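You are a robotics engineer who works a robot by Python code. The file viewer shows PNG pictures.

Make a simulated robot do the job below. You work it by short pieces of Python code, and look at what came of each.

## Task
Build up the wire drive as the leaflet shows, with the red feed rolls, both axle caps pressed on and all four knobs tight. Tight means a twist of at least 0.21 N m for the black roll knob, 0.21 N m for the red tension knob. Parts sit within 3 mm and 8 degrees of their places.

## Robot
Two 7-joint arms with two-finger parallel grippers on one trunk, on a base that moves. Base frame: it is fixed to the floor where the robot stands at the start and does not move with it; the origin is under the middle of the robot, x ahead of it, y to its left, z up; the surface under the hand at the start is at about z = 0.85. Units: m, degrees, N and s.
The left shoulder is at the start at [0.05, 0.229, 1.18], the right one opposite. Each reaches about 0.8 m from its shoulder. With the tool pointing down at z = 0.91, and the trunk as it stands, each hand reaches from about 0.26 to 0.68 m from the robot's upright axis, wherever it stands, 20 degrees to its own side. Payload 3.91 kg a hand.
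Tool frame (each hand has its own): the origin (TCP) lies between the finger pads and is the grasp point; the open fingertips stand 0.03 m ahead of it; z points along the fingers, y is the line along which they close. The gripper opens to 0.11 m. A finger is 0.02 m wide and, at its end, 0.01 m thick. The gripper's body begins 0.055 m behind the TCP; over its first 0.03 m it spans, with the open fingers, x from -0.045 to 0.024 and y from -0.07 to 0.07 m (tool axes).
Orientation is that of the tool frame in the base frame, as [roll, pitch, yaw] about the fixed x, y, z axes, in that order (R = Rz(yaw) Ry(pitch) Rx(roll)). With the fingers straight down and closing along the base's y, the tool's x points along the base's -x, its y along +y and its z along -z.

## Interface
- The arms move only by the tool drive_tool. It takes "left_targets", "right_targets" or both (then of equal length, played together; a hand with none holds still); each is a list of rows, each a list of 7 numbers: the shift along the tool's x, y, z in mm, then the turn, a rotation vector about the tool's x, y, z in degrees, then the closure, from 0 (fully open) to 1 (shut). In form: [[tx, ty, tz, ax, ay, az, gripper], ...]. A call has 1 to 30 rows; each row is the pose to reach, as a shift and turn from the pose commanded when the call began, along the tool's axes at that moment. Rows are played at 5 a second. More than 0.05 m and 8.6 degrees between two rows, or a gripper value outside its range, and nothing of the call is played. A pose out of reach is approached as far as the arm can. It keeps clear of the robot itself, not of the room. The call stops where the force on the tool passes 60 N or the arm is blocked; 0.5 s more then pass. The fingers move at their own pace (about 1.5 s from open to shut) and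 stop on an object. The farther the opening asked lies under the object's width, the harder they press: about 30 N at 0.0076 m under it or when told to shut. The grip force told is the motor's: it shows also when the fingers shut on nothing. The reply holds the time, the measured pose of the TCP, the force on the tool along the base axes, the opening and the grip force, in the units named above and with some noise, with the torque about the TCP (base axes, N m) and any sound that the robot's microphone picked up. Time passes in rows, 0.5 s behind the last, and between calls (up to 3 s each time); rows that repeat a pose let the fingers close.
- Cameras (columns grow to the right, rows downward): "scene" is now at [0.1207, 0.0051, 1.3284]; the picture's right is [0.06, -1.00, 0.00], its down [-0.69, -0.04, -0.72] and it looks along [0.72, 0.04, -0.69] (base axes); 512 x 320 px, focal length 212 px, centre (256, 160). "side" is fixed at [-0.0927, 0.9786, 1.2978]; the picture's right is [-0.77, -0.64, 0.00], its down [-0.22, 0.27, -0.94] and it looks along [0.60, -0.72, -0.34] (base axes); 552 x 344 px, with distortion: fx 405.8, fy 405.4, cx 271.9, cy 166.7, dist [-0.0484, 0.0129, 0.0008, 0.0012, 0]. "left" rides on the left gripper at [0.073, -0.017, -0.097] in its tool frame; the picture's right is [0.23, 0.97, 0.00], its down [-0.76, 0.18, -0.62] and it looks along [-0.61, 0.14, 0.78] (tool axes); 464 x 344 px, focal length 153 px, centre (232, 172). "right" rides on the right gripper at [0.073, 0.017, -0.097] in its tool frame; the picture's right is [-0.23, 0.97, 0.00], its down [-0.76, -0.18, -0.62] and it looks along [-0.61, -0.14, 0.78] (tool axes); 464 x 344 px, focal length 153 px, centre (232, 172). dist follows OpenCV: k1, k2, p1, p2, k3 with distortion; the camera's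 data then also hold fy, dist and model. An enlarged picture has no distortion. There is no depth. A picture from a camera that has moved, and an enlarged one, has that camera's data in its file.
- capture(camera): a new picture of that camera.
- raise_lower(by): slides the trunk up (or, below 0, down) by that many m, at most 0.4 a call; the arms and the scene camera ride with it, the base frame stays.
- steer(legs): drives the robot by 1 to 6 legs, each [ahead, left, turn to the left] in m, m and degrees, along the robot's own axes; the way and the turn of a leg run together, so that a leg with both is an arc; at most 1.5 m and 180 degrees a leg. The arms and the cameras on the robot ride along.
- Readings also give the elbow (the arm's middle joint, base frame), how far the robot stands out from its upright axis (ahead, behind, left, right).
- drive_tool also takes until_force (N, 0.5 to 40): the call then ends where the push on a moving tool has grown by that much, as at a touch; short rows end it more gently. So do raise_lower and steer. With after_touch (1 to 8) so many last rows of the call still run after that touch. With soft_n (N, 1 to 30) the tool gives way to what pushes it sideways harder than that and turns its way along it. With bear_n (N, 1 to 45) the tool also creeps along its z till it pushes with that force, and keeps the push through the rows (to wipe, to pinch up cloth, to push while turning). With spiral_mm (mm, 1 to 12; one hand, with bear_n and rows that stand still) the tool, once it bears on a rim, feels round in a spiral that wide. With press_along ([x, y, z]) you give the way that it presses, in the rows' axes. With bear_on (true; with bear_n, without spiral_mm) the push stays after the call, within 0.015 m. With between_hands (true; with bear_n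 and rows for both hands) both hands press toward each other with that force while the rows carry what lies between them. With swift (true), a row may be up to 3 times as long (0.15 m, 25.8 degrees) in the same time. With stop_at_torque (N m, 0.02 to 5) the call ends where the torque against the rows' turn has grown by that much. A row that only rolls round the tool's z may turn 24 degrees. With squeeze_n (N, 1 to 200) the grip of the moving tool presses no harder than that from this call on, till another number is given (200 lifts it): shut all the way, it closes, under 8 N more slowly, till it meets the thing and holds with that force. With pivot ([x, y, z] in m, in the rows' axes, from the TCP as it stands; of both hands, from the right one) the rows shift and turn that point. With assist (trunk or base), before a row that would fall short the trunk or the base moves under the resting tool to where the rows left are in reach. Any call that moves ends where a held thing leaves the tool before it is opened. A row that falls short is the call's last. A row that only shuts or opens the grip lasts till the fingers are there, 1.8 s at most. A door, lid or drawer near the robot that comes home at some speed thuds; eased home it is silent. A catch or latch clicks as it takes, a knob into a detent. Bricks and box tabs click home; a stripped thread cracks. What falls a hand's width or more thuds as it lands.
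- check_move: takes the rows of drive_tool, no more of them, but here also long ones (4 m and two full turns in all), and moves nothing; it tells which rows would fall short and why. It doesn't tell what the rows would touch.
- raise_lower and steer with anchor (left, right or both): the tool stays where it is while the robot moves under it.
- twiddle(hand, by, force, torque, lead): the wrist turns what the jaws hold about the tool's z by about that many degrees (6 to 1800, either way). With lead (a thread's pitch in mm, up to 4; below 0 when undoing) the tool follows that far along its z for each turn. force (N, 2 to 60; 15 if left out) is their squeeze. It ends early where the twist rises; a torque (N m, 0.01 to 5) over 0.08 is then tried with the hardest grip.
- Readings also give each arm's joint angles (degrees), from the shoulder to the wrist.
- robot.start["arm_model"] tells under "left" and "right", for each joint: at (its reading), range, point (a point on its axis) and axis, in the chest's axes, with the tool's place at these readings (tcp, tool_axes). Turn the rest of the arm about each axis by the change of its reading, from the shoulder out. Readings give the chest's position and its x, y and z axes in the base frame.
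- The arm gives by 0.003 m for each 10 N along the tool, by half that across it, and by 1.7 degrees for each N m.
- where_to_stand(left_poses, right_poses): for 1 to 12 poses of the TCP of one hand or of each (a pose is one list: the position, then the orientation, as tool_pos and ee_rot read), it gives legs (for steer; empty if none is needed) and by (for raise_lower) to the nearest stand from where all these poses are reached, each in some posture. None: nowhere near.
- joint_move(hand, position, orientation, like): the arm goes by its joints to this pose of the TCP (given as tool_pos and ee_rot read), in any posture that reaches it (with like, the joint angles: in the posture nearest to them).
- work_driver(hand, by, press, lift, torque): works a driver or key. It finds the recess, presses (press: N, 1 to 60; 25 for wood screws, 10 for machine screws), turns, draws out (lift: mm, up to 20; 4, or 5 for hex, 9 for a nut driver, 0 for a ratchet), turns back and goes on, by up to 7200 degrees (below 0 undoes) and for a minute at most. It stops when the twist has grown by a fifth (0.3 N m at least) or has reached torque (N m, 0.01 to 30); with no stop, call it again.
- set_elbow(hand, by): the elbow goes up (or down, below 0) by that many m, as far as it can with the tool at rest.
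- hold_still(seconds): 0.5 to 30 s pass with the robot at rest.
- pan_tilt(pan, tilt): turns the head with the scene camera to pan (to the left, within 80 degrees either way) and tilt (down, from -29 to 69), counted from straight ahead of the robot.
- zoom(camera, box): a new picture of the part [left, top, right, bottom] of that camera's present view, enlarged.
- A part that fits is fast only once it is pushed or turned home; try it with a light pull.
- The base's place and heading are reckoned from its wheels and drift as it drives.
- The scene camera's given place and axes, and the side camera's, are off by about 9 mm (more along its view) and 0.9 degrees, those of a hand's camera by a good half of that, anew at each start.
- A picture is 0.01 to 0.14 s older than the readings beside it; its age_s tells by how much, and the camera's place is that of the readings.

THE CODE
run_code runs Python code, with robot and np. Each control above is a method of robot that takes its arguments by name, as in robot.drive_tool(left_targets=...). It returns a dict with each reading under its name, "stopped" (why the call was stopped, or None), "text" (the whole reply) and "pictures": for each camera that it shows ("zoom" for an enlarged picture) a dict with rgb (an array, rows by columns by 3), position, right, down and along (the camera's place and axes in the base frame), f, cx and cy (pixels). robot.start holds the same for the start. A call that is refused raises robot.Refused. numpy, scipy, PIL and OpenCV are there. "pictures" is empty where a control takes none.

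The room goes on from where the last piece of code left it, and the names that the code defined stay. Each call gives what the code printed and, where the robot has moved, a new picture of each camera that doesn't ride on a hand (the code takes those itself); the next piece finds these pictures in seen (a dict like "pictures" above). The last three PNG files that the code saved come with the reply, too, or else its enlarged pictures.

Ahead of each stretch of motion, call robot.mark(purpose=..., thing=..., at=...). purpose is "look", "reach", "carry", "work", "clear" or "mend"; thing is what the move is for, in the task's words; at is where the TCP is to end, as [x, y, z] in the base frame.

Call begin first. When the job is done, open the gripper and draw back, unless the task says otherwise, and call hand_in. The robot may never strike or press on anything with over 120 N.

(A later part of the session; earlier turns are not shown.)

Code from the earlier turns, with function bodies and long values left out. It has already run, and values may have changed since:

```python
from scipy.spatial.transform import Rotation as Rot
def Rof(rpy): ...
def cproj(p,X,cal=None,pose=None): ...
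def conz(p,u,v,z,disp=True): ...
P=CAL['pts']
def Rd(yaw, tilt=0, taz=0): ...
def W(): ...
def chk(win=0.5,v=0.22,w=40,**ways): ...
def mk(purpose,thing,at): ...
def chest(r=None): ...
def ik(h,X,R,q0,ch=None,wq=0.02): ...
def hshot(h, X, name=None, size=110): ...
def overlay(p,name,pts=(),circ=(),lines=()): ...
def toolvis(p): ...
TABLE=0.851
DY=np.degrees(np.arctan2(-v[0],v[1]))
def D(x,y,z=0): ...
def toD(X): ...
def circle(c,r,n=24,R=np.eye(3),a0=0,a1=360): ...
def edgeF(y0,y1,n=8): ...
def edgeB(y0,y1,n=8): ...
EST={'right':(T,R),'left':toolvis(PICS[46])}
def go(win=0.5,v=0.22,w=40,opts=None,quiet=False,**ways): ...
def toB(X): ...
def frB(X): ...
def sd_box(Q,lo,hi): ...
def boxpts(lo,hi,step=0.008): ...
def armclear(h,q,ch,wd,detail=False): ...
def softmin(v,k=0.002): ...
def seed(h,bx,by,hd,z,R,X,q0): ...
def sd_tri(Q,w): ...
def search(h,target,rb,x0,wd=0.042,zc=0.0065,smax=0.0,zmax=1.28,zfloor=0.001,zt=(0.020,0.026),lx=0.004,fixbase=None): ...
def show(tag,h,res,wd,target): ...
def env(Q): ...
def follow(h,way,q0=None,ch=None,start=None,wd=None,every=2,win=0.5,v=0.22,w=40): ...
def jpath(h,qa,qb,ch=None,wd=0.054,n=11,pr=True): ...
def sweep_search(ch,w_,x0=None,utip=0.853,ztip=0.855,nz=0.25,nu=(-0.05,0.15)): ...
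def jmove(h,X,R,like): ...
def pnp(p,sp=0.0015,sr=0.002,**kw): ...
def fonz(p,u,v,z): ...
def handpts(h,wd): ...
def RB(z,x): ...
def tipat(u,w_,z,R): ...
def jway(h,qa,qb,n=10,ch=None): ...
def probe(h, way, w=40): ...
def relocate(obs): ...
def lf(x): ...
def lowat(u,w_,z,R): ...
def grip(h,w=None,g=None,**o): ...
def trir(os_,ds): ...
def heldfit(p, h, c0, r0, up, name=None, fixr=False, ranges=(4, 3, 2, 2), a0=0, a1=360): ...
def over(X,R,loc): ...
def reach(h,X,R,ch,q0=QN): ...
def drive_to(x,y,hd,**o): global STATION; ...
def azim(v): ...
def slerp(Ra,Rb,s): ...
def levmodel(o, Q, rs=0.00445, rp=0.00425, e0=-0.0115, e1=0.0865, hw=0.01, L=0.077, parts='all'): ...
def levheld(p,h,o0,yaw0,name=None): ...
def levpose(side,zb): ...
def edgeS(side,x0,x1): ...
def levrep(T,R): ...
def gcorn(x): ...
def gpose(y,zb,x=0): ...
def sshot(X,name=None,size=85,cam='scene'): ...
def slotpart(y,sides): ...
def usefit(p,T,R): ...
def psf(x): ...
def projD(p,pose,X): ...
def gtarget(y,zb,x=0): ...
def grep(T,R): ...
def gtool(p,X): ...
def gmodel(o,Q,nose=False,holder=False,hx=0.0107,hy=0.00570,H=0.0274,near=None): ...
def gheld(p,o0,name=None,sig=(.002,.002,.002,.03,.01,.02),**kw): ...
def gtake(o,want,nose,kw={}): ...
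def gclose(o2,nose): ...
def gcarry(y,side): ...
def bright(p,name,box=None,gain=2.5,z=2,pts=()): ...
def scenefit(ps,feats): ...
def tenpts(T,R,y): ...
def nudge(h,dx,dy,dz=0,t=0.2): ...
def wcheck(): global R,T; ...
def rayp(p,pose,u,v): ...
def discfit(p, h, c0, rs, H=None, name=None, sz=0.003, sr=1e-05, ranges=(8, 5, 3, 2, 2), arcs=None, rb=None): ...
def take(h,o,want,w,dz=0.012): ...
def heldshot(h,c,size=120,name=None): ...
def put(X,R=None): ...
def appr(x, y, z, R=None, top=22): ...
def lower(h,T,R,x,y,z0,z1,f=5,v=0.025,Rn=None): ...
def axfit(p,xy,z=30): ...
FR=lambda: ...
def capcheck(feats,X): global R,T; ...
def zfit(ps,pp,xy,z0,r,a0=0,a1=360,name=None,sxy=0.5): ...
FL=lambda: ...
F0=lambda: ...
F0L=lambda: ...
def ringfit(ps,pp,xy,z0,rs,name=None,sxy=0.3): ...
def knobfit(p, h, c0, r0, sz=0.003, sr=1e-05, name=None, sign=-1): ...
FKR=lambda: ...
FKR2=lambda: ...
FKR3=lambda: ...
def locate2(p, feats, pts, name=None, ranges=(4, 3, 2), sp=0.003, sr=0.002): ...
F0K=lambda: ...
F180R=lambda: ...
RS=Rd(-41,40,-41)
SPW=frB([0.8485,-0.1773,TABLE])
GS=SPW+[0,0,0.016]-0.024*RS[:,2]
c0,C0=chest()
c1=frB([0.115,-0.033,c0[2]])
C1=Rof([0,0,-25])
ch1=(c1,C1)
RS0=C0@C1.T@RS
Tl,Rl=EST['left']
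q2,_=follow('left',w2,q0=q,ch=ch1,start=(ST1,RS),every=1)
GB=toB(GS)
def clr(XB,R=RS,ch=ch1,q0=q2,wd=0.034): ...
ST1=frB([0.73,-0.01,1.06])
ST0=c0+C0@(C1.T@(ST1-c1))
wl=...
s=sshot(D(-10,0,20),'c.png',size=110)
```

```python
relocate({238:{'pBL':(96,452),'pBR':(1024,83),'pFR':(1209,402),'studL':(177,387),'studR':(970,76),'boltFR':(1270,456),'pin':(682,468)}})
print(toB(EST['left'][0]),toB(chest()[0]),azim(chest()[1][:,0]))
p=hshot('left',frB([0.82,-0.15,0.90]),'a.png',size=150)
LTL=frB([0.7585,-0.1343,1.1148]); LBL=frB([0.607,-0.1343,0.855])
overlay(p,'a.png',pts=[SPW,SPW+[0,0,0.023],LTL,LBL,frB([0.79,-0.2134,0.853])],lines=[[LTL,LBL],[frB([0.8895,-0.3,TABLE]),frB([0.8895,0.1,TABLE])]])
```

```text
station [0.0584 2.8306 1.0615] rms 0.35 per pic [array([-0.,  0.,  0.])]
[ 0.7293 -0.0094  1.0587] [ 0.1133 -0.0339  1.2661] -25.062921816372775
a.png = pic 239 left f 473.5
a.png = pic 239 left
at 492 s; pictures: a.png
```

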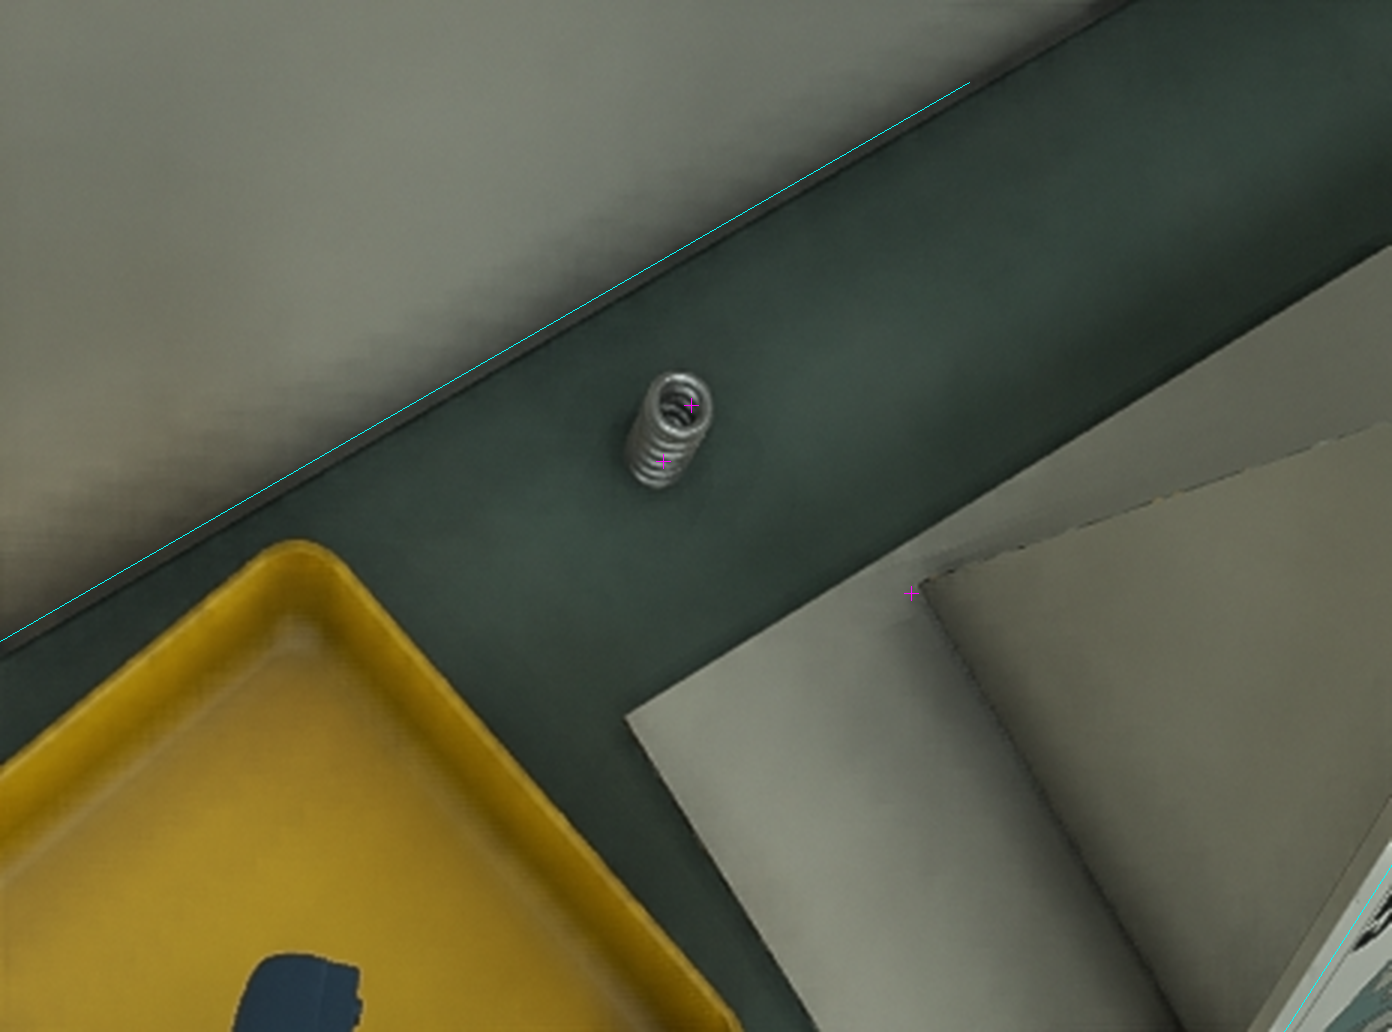

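```python
Xs=conz(p,682,403,TABLE+0.0215); print(toB(Xs))
for uv in ((0,657),(600,306),(1135,0)): print(toB(conz(p,*uv,TABLE)))
print(toB(conz(p,625,717,TABLE+0.003)),toB(conz(p,918,585,TABLE+0.003)),toB(conz(p,298,541,0.882)))
UW=0.887
SPW=np.r_[Xs[:2],TABLE]; GS=SPW+[0,0,0.016]-0.024*RS[:,2]; GB=toB(GS); print(GB)
HV=frB(GB+[-0.019,0.023,0.028])
w2=[dict(p=frB([0.797,-0.072,0.987])),dict(p=frB([0.813,-0.110,0.947]),v=0.12),dict(p=HV,v=0.08)]
q2,_=follow('left',w2+[dict(p=GS,v=0.05)],every=1)
chk(left=w2+[dict(p=GS,v=0.05)])
```

```text
[ 0.8506 -0.1766  0.8725]
[ 0.8865 -0.0175  0.851 ]
[ 0.8874 -0.1845  0.851 ]
[ 0.8869 -0.3524  0.851 ]
[ 0.8012 -0.1334  0.854 ] [ 0.7907 -0.2153  0.854 ] [ 0.8631 -0.0812  0.882 ]
[ 0.8394 -0.1661  0.8854]
1 [ 733.  -13. 1055.] [  73.   68.  -82.  107. -117.   49.   30.] err 0.0 elb [ 506.  337. 1230.] boardH 83.0 zmin 1.0257
2 [ 749.  -28. 1038.] [  72.   64.  -82.  102. -118.   47.   30.] err 0.0 elb [ 518.  318. 1222.] boardH 75.3 zmin 1.0084
3 [ 774.  -51. 1012.] [  72.   57.  -85.   92. -118.   43.   28.] err 0.0 elb [ 534.  287. 1212.] boardH 56.0 zmin 0.9821
4 [794. -72. 987.] [  71.   51.  -86.   84. -117.   41.   26.] err 0.0 elb [ 545.  257. 1200.] boardH 38.6 zmin 0.958
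5 [804. -89. 969.] [  71.   46.  -88.   77. -117.   38.   25.] err 0.0 elb [ 552.  234. 1192.] boardH 32.9 zmin 0.9393
6 [ 811. -105.  953.] [  70.   42.  -88.   72. -117.   37.   24.] err 0.0 elb [ 554.  214. 1183.] boardH 27.5 zmin 0.9232
7 [ 815. -118.  939.] [  69.   39.  -88.   68. -116.   35.   23.] err 0.0 elb [ 556.  197. 1175.] boardH 26.1 zmin 0.9098
8 [ 817. -129.  928.] [  69.   36.  -89.   64. -116.   34.   23.] err 0.0 elb [ 557.  181. 1171.] boardH 30.2 zmin 0.8984
9 [ 820. -139.  917.] [  70.   33.  -93.   60. -113.   31.   22.] err 0.0 elb [ 558.  165. 1171.] wallH 27.7 zmin 0.8876
10 [ 824. -147.  909.] [  69.   30.  -93.   55. -111.   30.   20.] err 0.0 elb [ 557.  152. 1166.] wallH 23.8 zmin 0.8791
11 [ 828. -153.  902.] [  68.   28.  -92.   51. -109.   29.   17.] err 0.0 elb [ 555.  139. 1161.] wallH 19.3 zmin 0.8722
12 [ 833. -158.  895.] [  67.   25.  -91.   47. -106.   29.   13.] err 0.0 elb [ 552.  126. 1155.] wallH 14.6 zmin 0.8653
13 [ 837. -163.  889.] [  67.   23.  -90.   42. -104.   28.    9.] err 0.0 elb [ 549.  113. 1150.] wallH 10.4 zmin 0.8591
14 [ 839. -166.  886.] [  67.   21.  -90.   39. -102.   28.    6.] err 0.0 elb [ 547.  106. 1148.] wallH 8.4 zmin 0.8562
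15 [ 839. -166.  885.] [  66.   21.  -90.   39. -102.   28.    6.] err 0.0 elb [ 547.  105. 1148.] wallH 8.2 zmin 0.8559
15 rows: every row is in reach
at 492 s; pictures: scene, side
```

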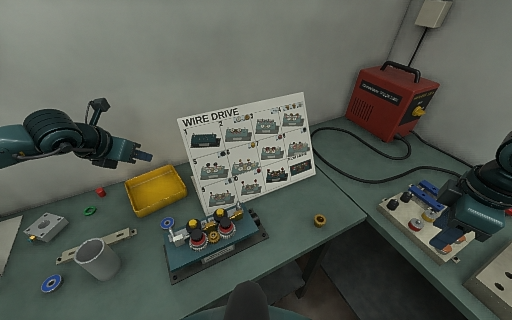

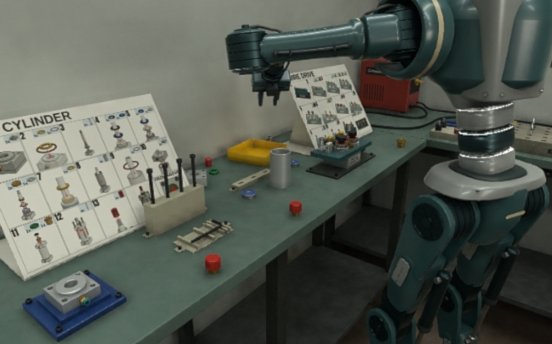

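```python
ch1=chest()
for az in (-35,-38,-41,-44,-48):
    row=[]
    for tl in (38,41,44,47,50):
        R_=Rd(az,tl,az); G_=SPW+[0,0,0.0165]-0.0245*R_[:,2]
        q,e=ik('left',G_,R_,q2,ch1); d,zm=armclear('left',q,ch1,0.028,True)
        Q=toB(G_+handpts('left',0.028)@R_.T); i=Q[:,0].argmax()
        row.append(f"{tl}: w{d['wallH']:.0f}@z{handpts('left',0.028)[i][2]*1000:.0f} b{d['boardA']:.0f} t{d['restH']:.0f} e{q[3]:.0f}")
    print(az,row)
```

```text
-35 ['38: w12@z30 b2 t26 e40', '41: w12@z30 b7 t22 e43', '44: w13@z30 b12 t17 e46', '47: w13@z30 b16 t13 e48', '50: w13@z30 b21 t10 e49']
-38 ['38: w12@z30 b8 t25 e39', '41: w12@z30 b13 t21 e42', '44: w12@z30 b18 t16 e45', '47: w12@z30 b23 t12 e47', '50: w12@z30 b28 t8 e48']
-41 ['38: w11@z30 b14 t24 e38', '41: w11@z30 b19 t20 e41', '44: w11@z30 b24 t15 e43', '47: w11@z30 b29 t10 e45', '50: w12@z30 b34 t6 e47']
-44 ['38: w11@z30 b20 t24 e36', '41: w11@z30 b25 t19 e39', '44: w11@z30 b30 t14 e42', '47: w11@z30 b35 t9 e44', '50: w11@z30 b40 t4 e45']
-48 ['38: w10@z30 b28 t23 e33', '41: w10@z30 b33 t18 e37', '44: w10@z30 b38 t14 e39', '47: w10@z30 b43 t9 e41', '50: w10@z30 b49 t4 e43']
at 492 s; pictures: none, as the robot has not moved
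```

```python
RS=Rd(-42,40,-42); GS=SPW+[0,0,0.016]-0.024*RS[:,2]; GB=toB(GS)
HV=frB(GB+[-0.017,0.019,0.025])
w2=[dict(p=frB([0.797,-0.072,0.987]),R=RS),dict(p=frB([0.813,-0.110,0.947]),v=0.12),dict(p=HV,v=0.08,w=0.030)]
mk('reach','spring',GS)
r=go(left=w2)
p=hshot('left',SPW+[0,0,0.012],'a.png',size=110)
s2=sshot(SPW+[-0.05,0.03,0.10],'c.png',size=150,cam='side')
```

```text
left reading - command [ 0.5 -0.3  1.5] 
t 495.8 stopped: None
  left [ 828.3 -114.1  911.9] [179.9 -39.9 -41.9] F [0.0, 0.6, 0.4] M [0.01, 0.01, 0.01] w 0.0305 gf 0.0 q [64.9, 30.6, -83.2, 55.8, -115.1, 33.9, 15.8] elb [0.5461, 0.1614, 1.149]
  * left joints allow a turn about the tool's z of : [200.0, -190.0]
  * stops so far : 1
a.png = pic 240 left f 645.6
c.png = pic 241 side f 1486.0
at 496 s; pictures: scene, side, a.png, c.png
```

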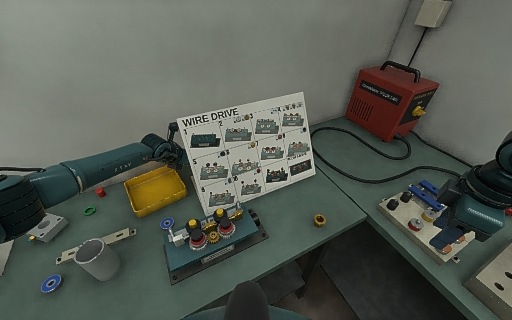

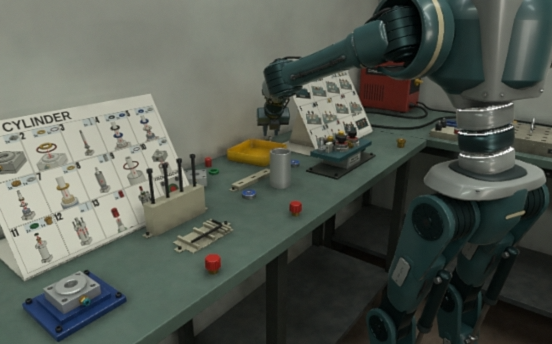

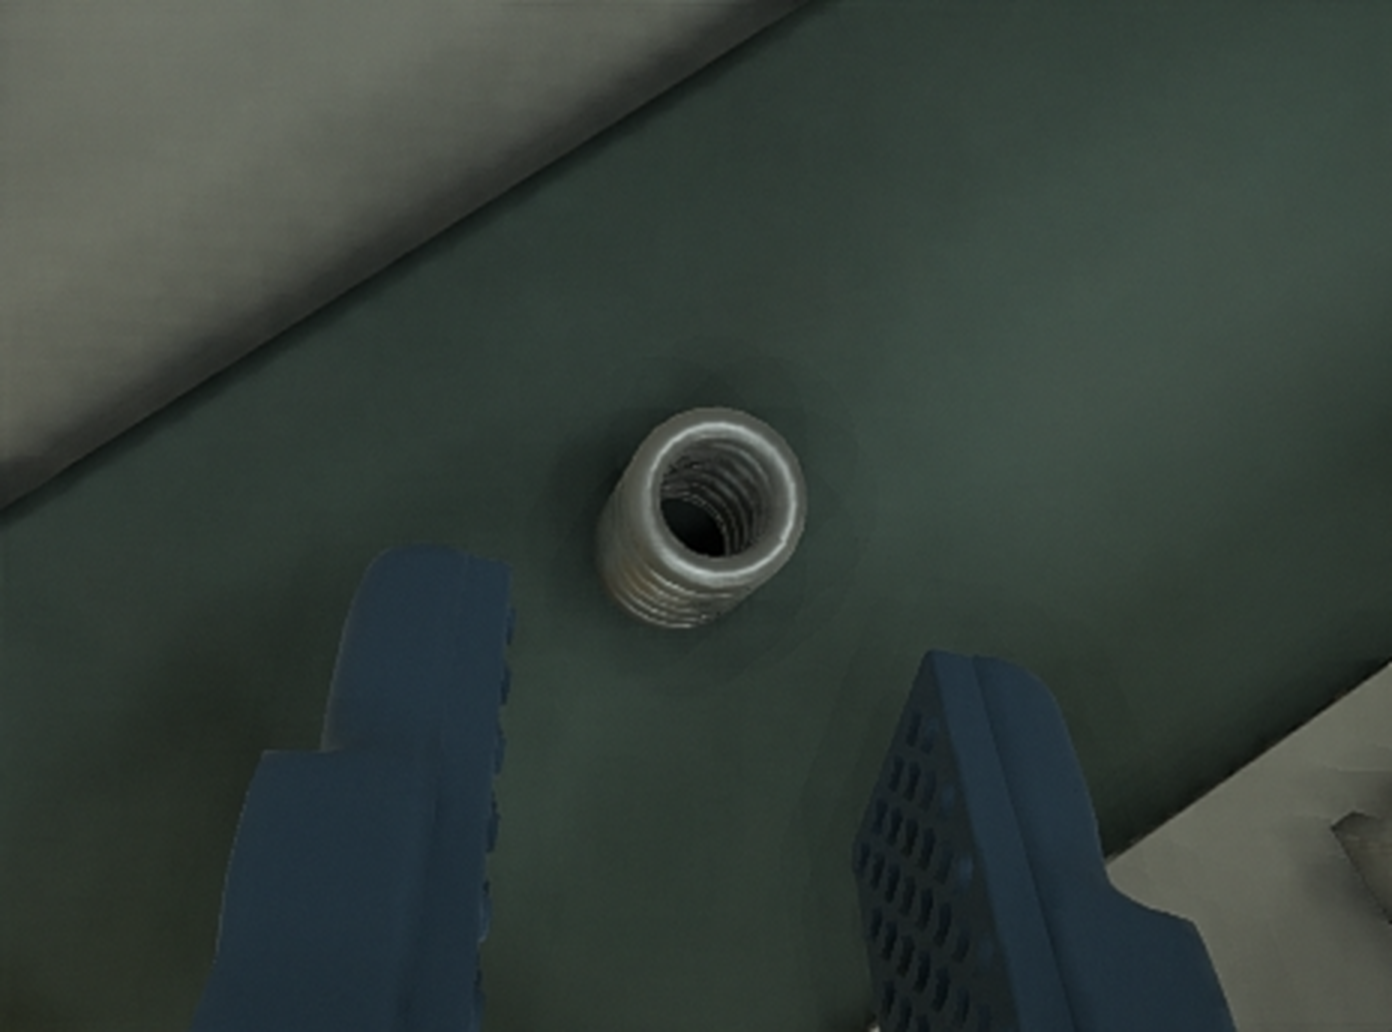

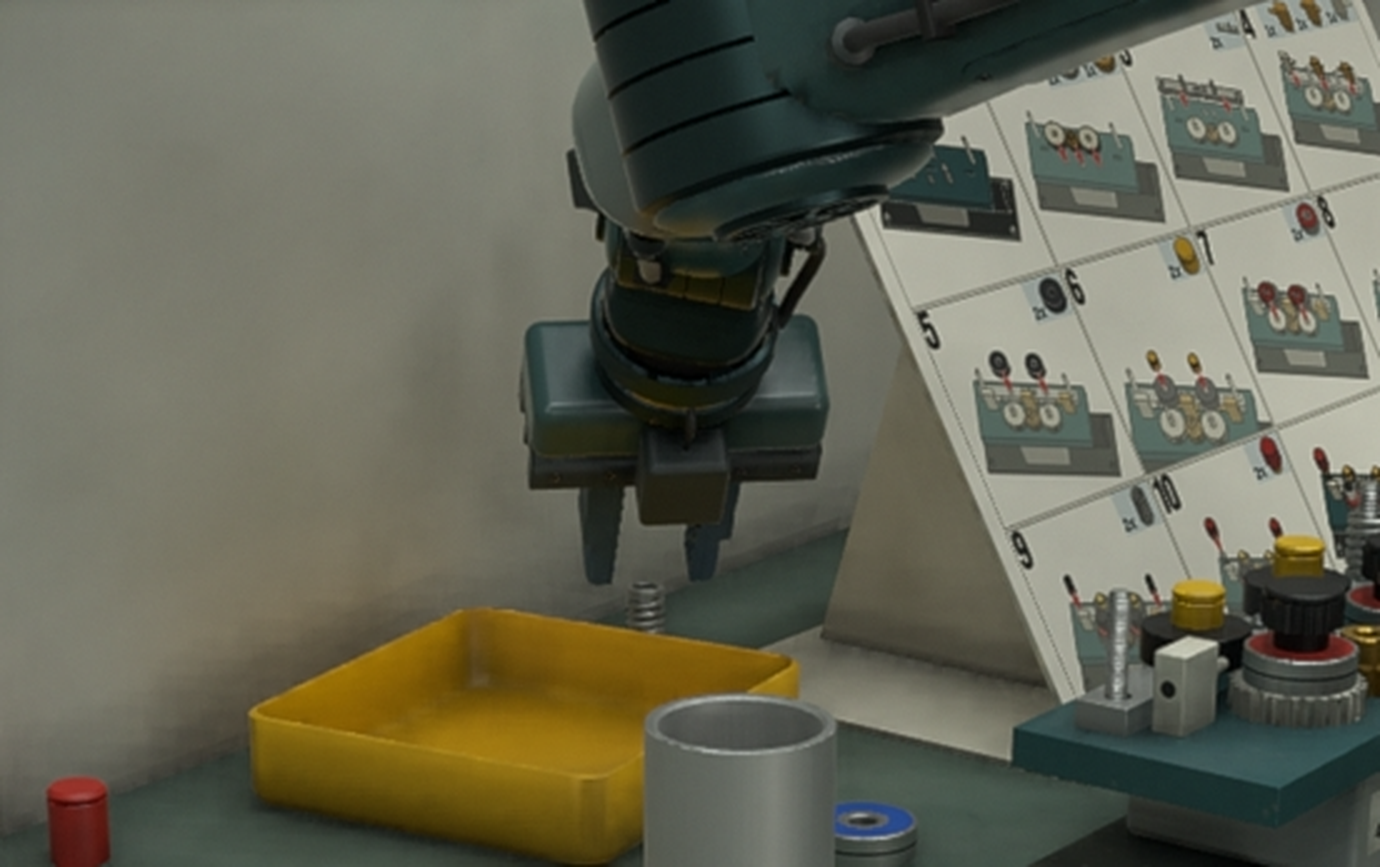

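```python
zt=TABLE+0.0212
Xs=conz(p,721,497,zt); print(toB(Xs))
print(np.linalg.norm(conz(p,721,407,zt)-conz(p,721,588,zt))*1000,np.linalg.norm(conz(p,660,500,zt)-conz(p,783,492,zt))*1000)
print('foot',toB(conz(p,672,549,TABLE+0.0015)))
for uv in ((0,512),(400,262),(805,0)): print(toB(conz(p,*uv,TABLE)))
Tv,Rv=toolvis(p); Te,Re=EST['left']; print(toB(Tv),toB(Te))
o=gtool(p,np.r_[Xs[:2],TABLE+0.016]); print(o*1000)
G=Te+Re@(o-[0,0,0.024]); print(toB(G))
w3=[dict(p=G-0.012*Re[:,2],v=0.06,w=0.026),dict(p=G,v=0.04)]
q3,_=follow('left',w3,every=1,win=0.3)
print(armclear('left',q3,chest(),0.026,True))
```

```text
[ 0.8501 -0.1768  0.8722]
15.52720849274673 10.763456696768216
foot [ 0.8501 -0.1757  0.8525]
[ 0.8868 -0.1255  0.851 ]
[ 0.8867 -0.1696  0.851 ]
[ 0.8874 -0.2176  0.851 ]
[ 0.8227 -0.1471  0.9116] [ 0.8225 -0.1469  0.9104]
[ 2.5604  1.9654 60.0701]
[ 0.8392 -0.1658  0.8844]
1 [ 824. -149.  908.] [  65.   30.  -83.   55. -115.   33.   16.] err 0.0 elb [ 551.  152. 1149.] wallH 25.8 zmin 0.8785
2 [ 829. -155.  900.] [  64.   27.  -83.   50. -113.   32.   12.] err 0.0 elb [ 549.  138. 1145.] wallH 20.9 zmin 0.8706
3 [ 834. -161.  892.] [  64.   24.  -82.   45. -110.   31.    8.] err 0.0 elb [ 546.  123. 1140.] wallH 16.6 zmin 0.8629
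4 [ 838. -165.  886.] [  64.   22.  -82.   41. -107.   30.    4.] err 0.0 elb [ 544.  111. 1138.] wallH 13.0 zmin 0.8569
5 [ 839. -166.  884.] [  64.   21.  -82.   39. -106.   30.    3.] err 0.0 elb [ 543.  107. 1137.] wallH 11.9 zmin 0.855
6 [ 839. -166.  884.] [  64.   21.  -82.   39. -106.   30.    3.] err 0.0 elb [ 543.  107. 1137.] wallH 11.9 zmin 0.855
({'wallH': 11.9, 'wallA': 88.9, 'boardH': 54.5, 'boardA': 19.0, 'strutH': 29.8, 'strutA': 87.6, 'restH': 19.3, 'restA': 89.3}, 0.8549784020203458)
at 496 s; pictures: none, as the robot has not moved
```

```python
G=G+[0,0,0.0005]
w3=[dict(p=G-0.012*Re[:,2],v=0.06,w=0.026),dict(p=G,v=0.04)]
r=go(left=w3,win=0.3,opts=dict(until_force=6))
p0=hshot('left',SPW+[0,0,0.012],'b.png',size=90)
if r['stopped'] is None:
    Xs=conz(p0,696,516,zt)
    r=grip('left',g=1)
p=hshot('left',SPW+[0,0,0.012],'a.png',size=90)
```

```text
left reading - command [-1.2 -0.6  0. ] 
t 497.7 stopped: None
  left [ 843.9 -132.8  884.9] [179.9 -40.2 -42.1] F [0.5, 0.2, 0.0] M [-0.01, 0.01, -0.02] w 0.0263 gf 0.2 q [63.4, 21.5, -81.2, 39.8, -107.5, 30.2, 3.6] elb [0.541, 0.1181, 1.1367]
  * left joints allow a turn about the tool's z of : [180.0, -180.0]
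  * stops so far : 1
b.png = pic 242 left f 789.1
left width 0.0143 force 30.0 F [-0.9, -0.8, 0.8] t 499.3 None
a.png = pic 243 left f 789.1
at 499 s; pictures: scene, side, b.png, a.png
```

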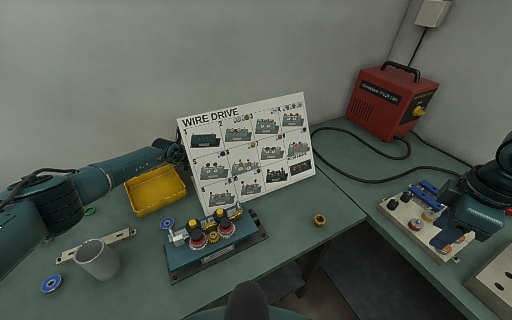

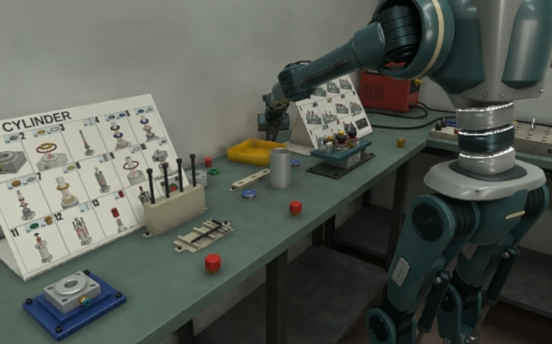

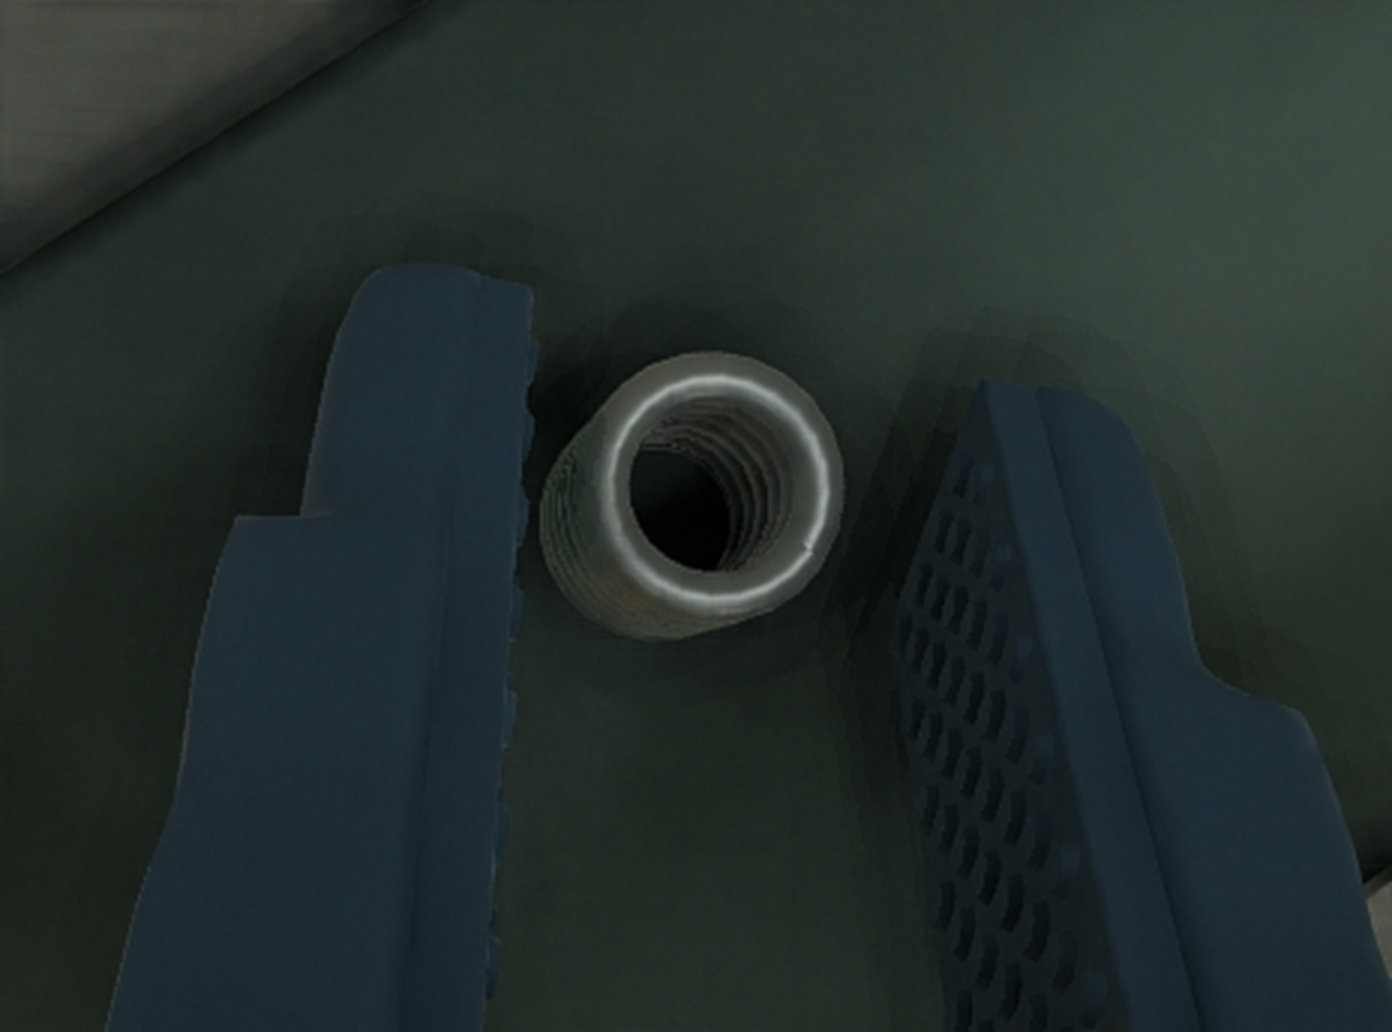

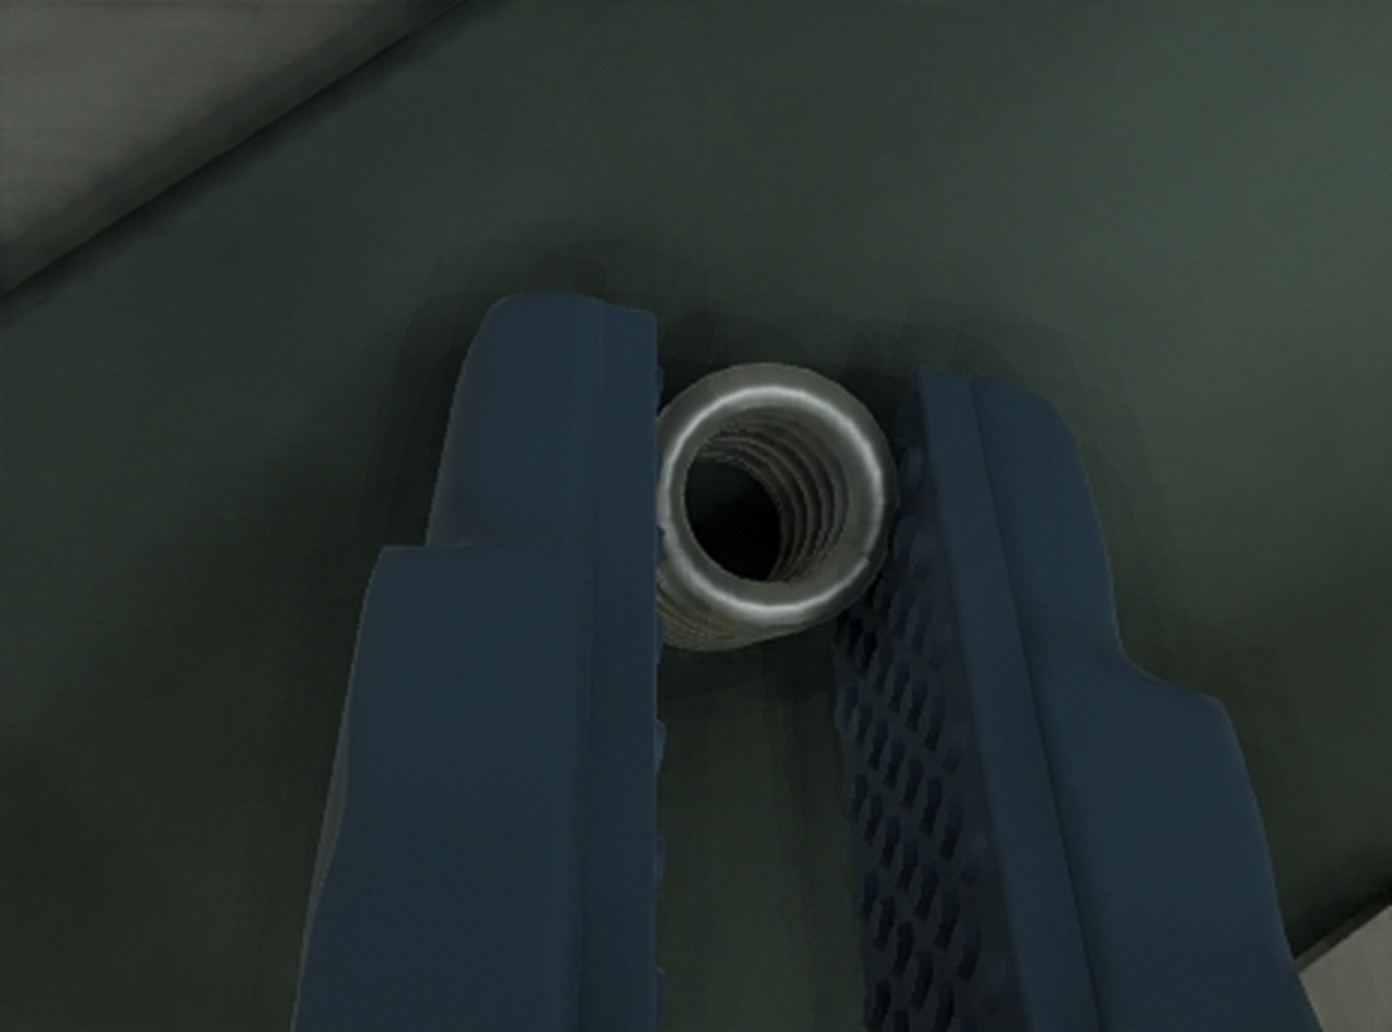

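```python
Xs=conz(p,772,497,zt); Xf=conz(p,707,537,TABLE+0.0015)
print(toB(Xs),toB(Xf))
FOOT=gtool(p,np.r_[Xs[:2],TABLE]); print(FOOT*1000, gtool(p,Xs)*1000)
Tv,Rv=toolvis(p); AX=Rv.T@[0,0,1]; print(AX)
RP=Rd(DY-90,40,DY-90)
RP=Rot.align_vectors([[0,0,1]],[RP@AX])[0].as_matrix()@RP
Te,Re=EST['left']; TB=toB(Te)
w4=[dict(p=frB(TB+[-0.006,0.006,0.016]),v=0.06),dict(p=frB([0.818,-0.118,0.945]),v=0.12),dict(p=frB([0.785,-0.045,1.0])),dict(p=frB([0.66,0.0,1.03]),R=Rd(-70,40,-70)),
    dict(p=put(D(26,94,68),RP),R=RP),dict(p=put(D(22.5,90.5,55),RP),v=0.09),dict(p=put(D(21,89.2,49.5),RP),v=0.035)]
q4,_=follow('left',w4,every=1,wd=0.0145)
chk(left=w4)
```

```text
[ 0.8491 -0.1793  0.8722] [ 0.849  -0.1785  0.8525]
[-9.2031  0.1054 36.72  ] [ 4.4396  0.1694 20.4932]
[ 0.6435  0.003  -0.7654]
1 [ 839. -165.  886.] [  64.   22.  -81.   40. -108.   30.    4.] err 0.0 elb [ 543.  110. 1137.] wallH 16.3 zmin 0.8568
2 [ 836. -163.  893.] [  64.   24.  -83.   44. -109.   31.    7.] err 0.0 elb [ 547.  120. 1142.] wallH 18.9 zmin 0.8637
3 [ 832. -154.  906.] [  65.   28.  -84.   50. -112.   32.   12.] err 0.0 elb [ 551.  139. 1149.] wallH 23.4 zmin 0.8764
4 [ 826. -140.  922.] [  66.   32.  -83.   58. -115.   35.   16.] err 0.0 elb [ 553.  164. 1156.] wallH 29.0 zmin 0.8924
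5 [ 819. -122.  940.] [  66.   38.  -83.   65. -116.   37.   19.] err 0.0 elb [ 553.  191. 1165.] boardH 28.4 zmin 0.9101
6 [808. -97. 961.] [  68.   44.  -85.   75. -117.   38.   22.] err 0.0 elb [ 551.  225. 1181.] boardH 32.4 zmin 0.9315
7 [793. -65. 985.] [  68.   52.  -83.   84. -117.   41.   23.] err 0.0 elb [ 541.  264. 1193.] boardH 45.7 zmin 0.9554
8 [ 768.  -41. 1002.] [  69.   59.  -83.   93. -114.   41.   19.] err 0.0 elb [ 527.  298. 1206.] boardH 69.8 zmin 0.9729
9 [ 734.  -27. 1012.] [  69.   65.  -83.  100. -107.   40.   10.] err 0.0 elb [ 511.  326. 1215.] boardH 82.7 zmin 0.9828
10 [ 698.  -14. 1021.] [  69.   71.  -83.  106. -100.   39.   -1.] err 0.0 elb [ 494.  349. 1225.] boardH 88.2 zmin 0.9913
11 [ 661.   -5. 1026.] [ 68.  76. -83. 112. -93.  39. -11.] err 0.0 elb [ 478.  367. 1233.] restH 101.7 zmin 0.9969
12 [ 620.   -6. 1024.] [ 67.  78. -83. 118. -91.  39. -17.] err 0.0 elb [ 468.  377. 1236.] restH 65.0 zmin 0.9948
13 [ 579.  -13. 1018.] [ 65.  79. -84. 123. -91.  38. -21.] err 0.0 elb [ 464.  381. 1236.] restH 31.3 zmin 0.9882
14 [ 554.  -18. 1008.] [ 63.  79. -85. 126. -92.  37. -22.] err 0.0 elb [ 464.  380. 1232.] restH 18.9 zmin 0.9782
15 [548. -21. 999.] [ 62.  78. -86. 126. -94.  36. -21.] err 0.0 elb [ 466.  378. 1229.] restH 9.7 zmin 0.9692
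16 [547. -21. 996.] [ 62.  78. -86. 126. -95.  36. -21.] err 0.0 elb [ 467.  377. 1228.] restH 7.2 zmin 0.9667
17 [547. -21. 996.] [ 62.  78. -86. 126. -95.  36. -21.] err 0.0 elb [ 467.  377. 1228.] restH 7.1 zmin 0.9666
17 rows: every row is in reach
at 499 s; pictures: scene, side
```

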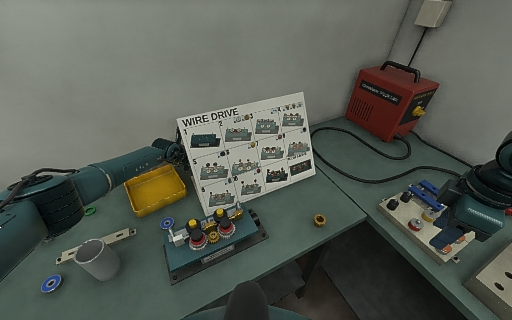

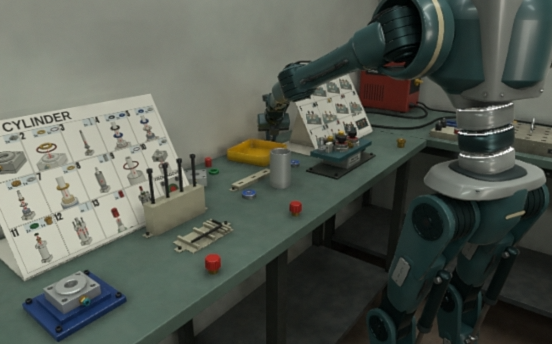

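```python
w4[-1]=dict(p=put(D(21,89.2,50.5),RP),v=0.035)
mk('carry','spring',put(D(20,88,24),RP))
r=go(left=w4)
p=hshot('left',D(10,75,30),'a.png',size=190)
s=sshot(D(20,88,45),'b.png',size=85)
s2=sshot(D(20,88,45),'c.png',size=60,cam='side')
```

```text
left reading - command [ 0.1 -2.5  1.7] 
t 503.0 stopped: None
  left [547.8  -1.9 998.8] [179.8 -40.  -87.4] F [0.7, -0.1, 0.1] M [-0.02, 0.0, -0.02] w 0.0143 gf 29.7 q [62.6, 77.5, -86.8, 125.7, -95.9, 35.8, -19.8] elb [0.4598, 0.3847, 1.233]
  * left joints allow a turn about the tool's z of : [150.0, -190.0]
  * stops so far : 1
a.png = pic 244 left f 373.8
b.png = pic 245 scene f 1276.0
c.png = pic 246 side f 3724.6
at 503 s; pictures: scene, side, a.png, b.png, c.png
```

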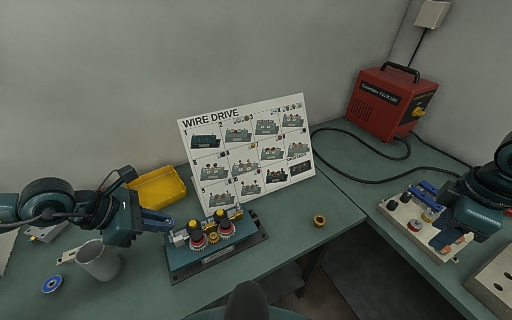

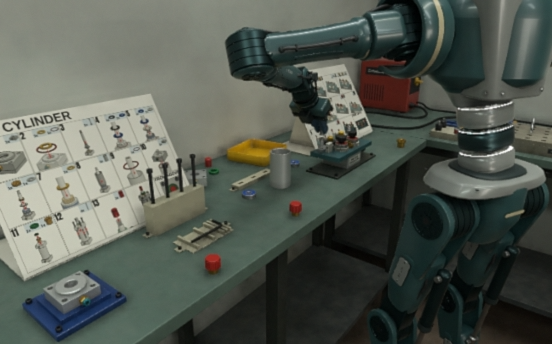

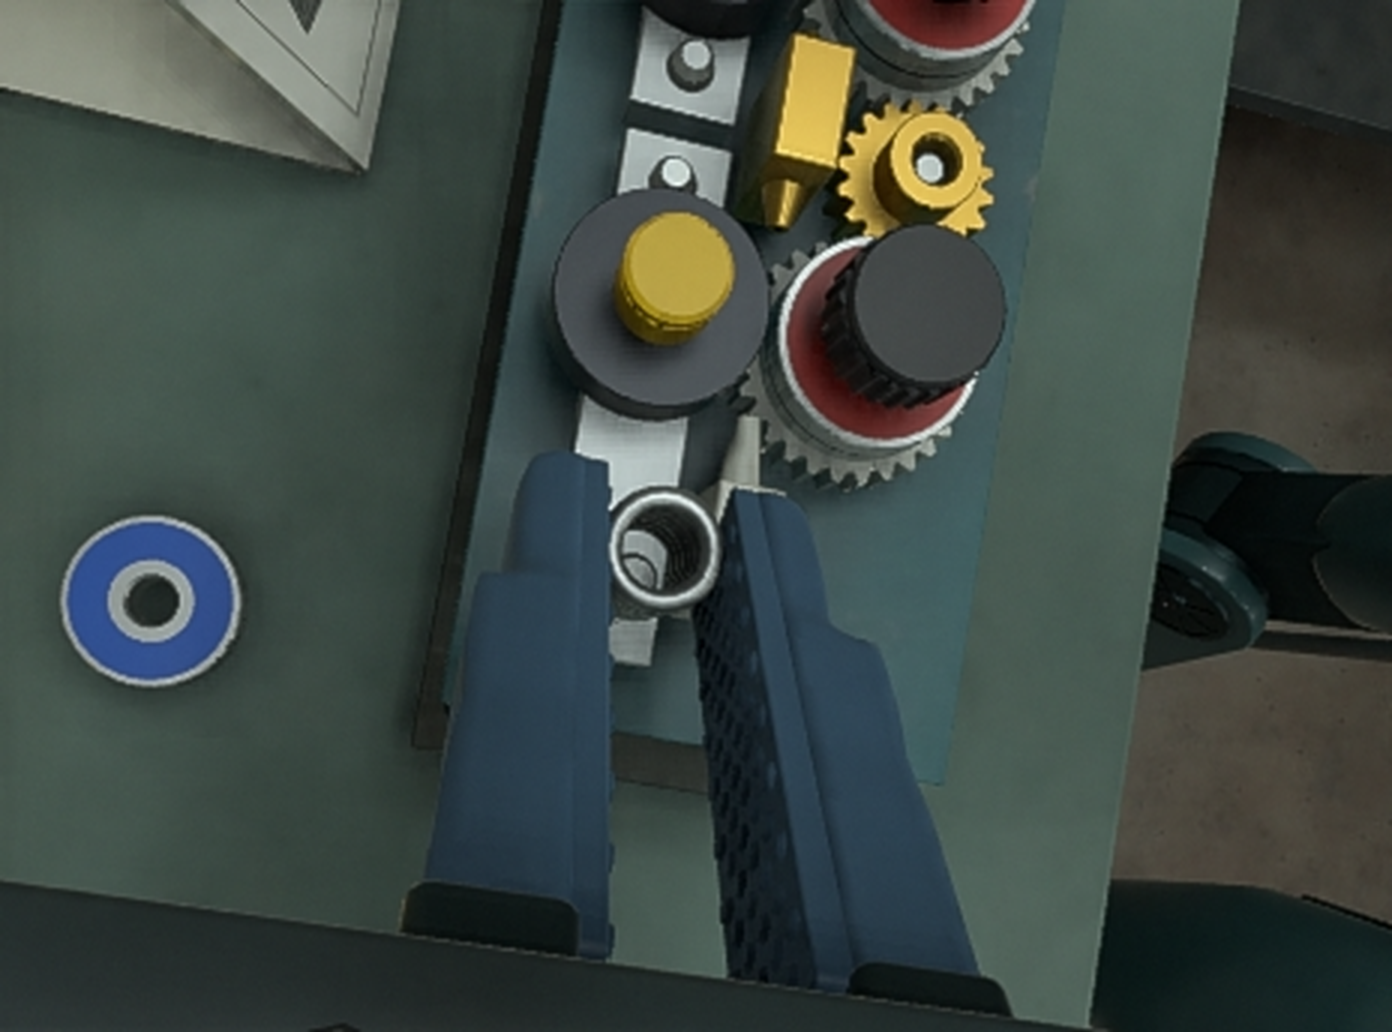

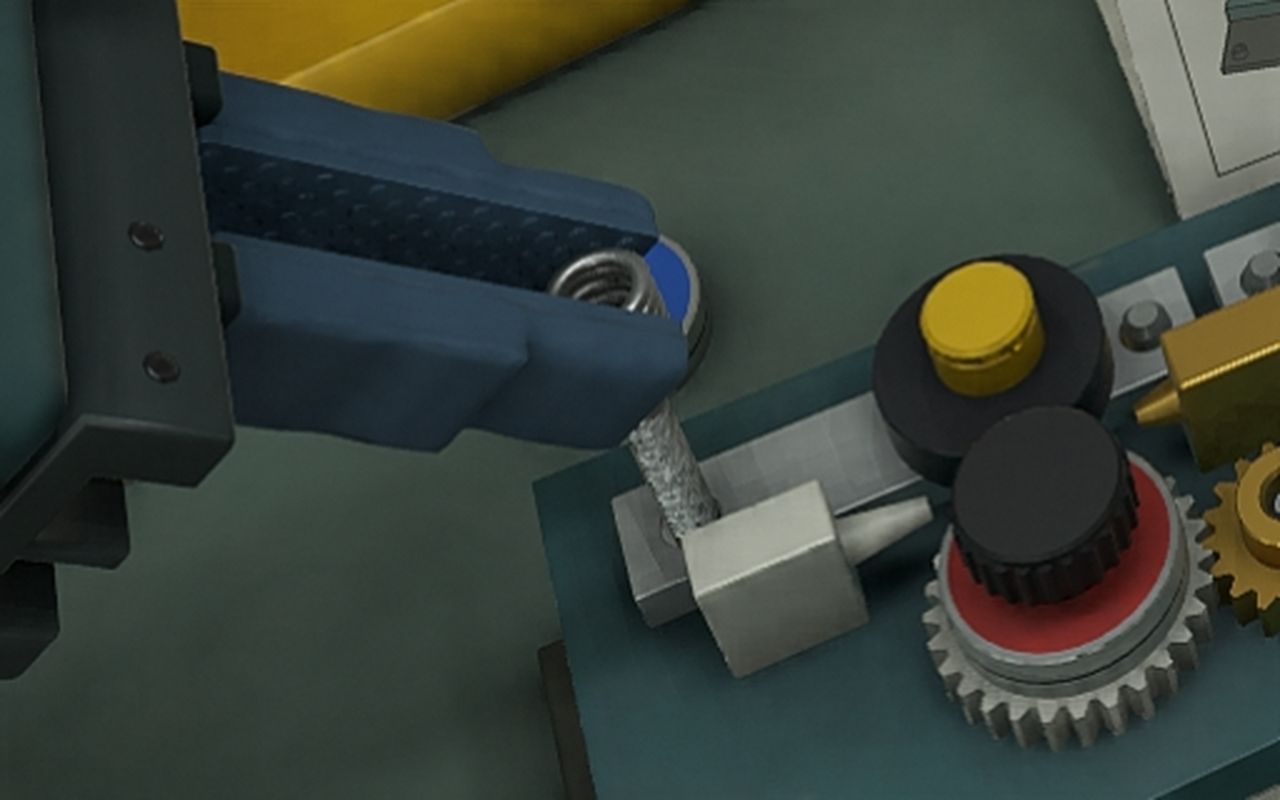

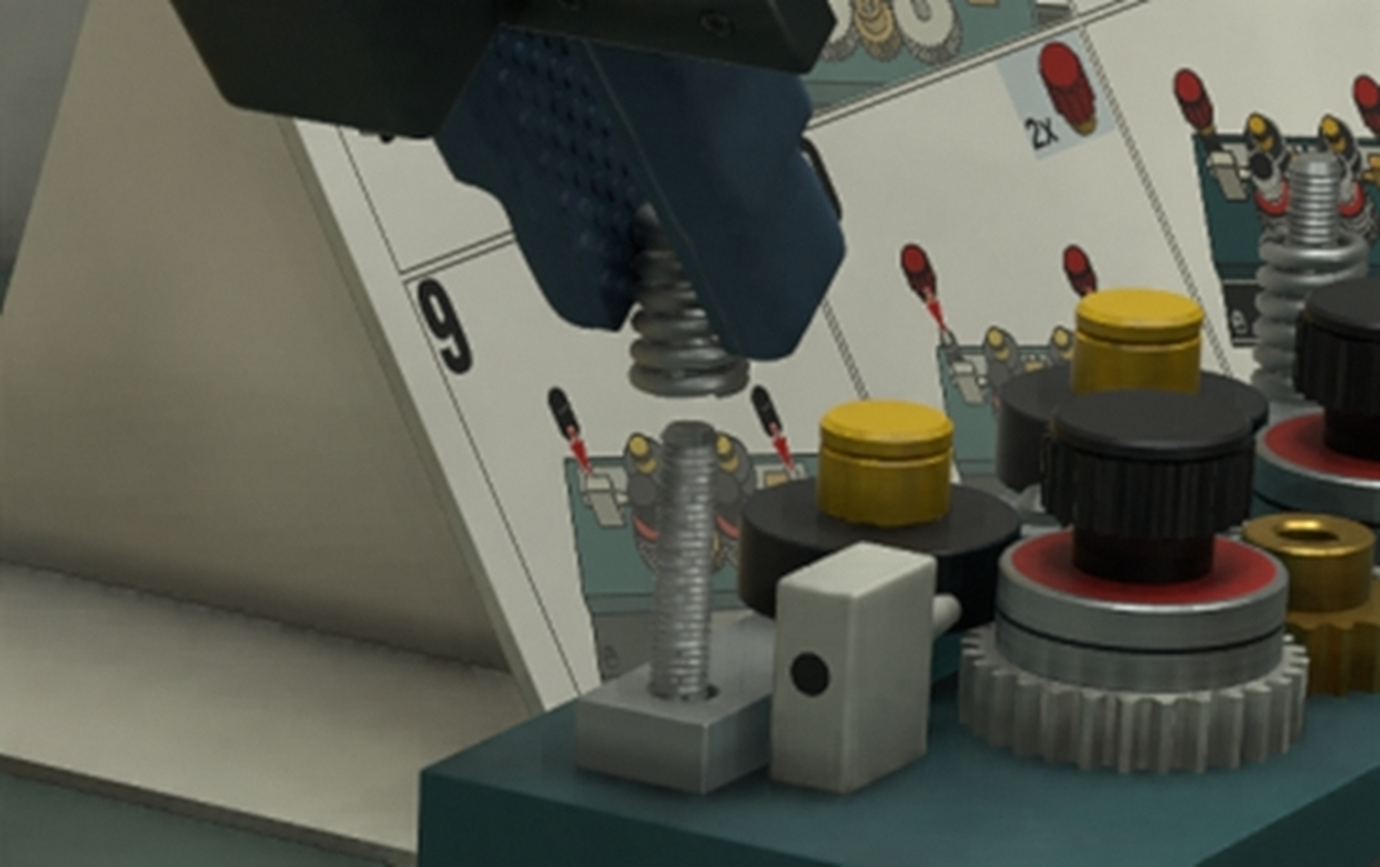

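```python
FSP=lambda:['pin','pvL','pvR',edgeF(-30,20),edgeF(55,108),edgeB(-30,20),edgeB(50,100),edgeS(1,5,20),circle(D(-20,36,21.9),0.01721,10,Rof([0,0,DY]),0,110)]
T,R=locate2(p,FSP(),[(P['pin'],(929,165)),(P['pFL'],(944,783)),(P['pvR'],(696,52)),(P['pvL'],(676,170))],name='a.png')
print(toD(T+R@FOOT), 'axis',R@AX)
pz=hshot('left',D(20,88,55),'b.png',size=70)
```

```text
a.png = pic 244
locate: shift [-0.62 -0.42  1.63] rot [-0.01 -0.   -0.07] (93, 100, 0.21)
[20.9847 87.0502 53.7433] axis [ 0.0003 -0.0005  1.    ]
b.png = pic 247 left f 1014.5
at 503 s; pictures: a.png, b.png
```

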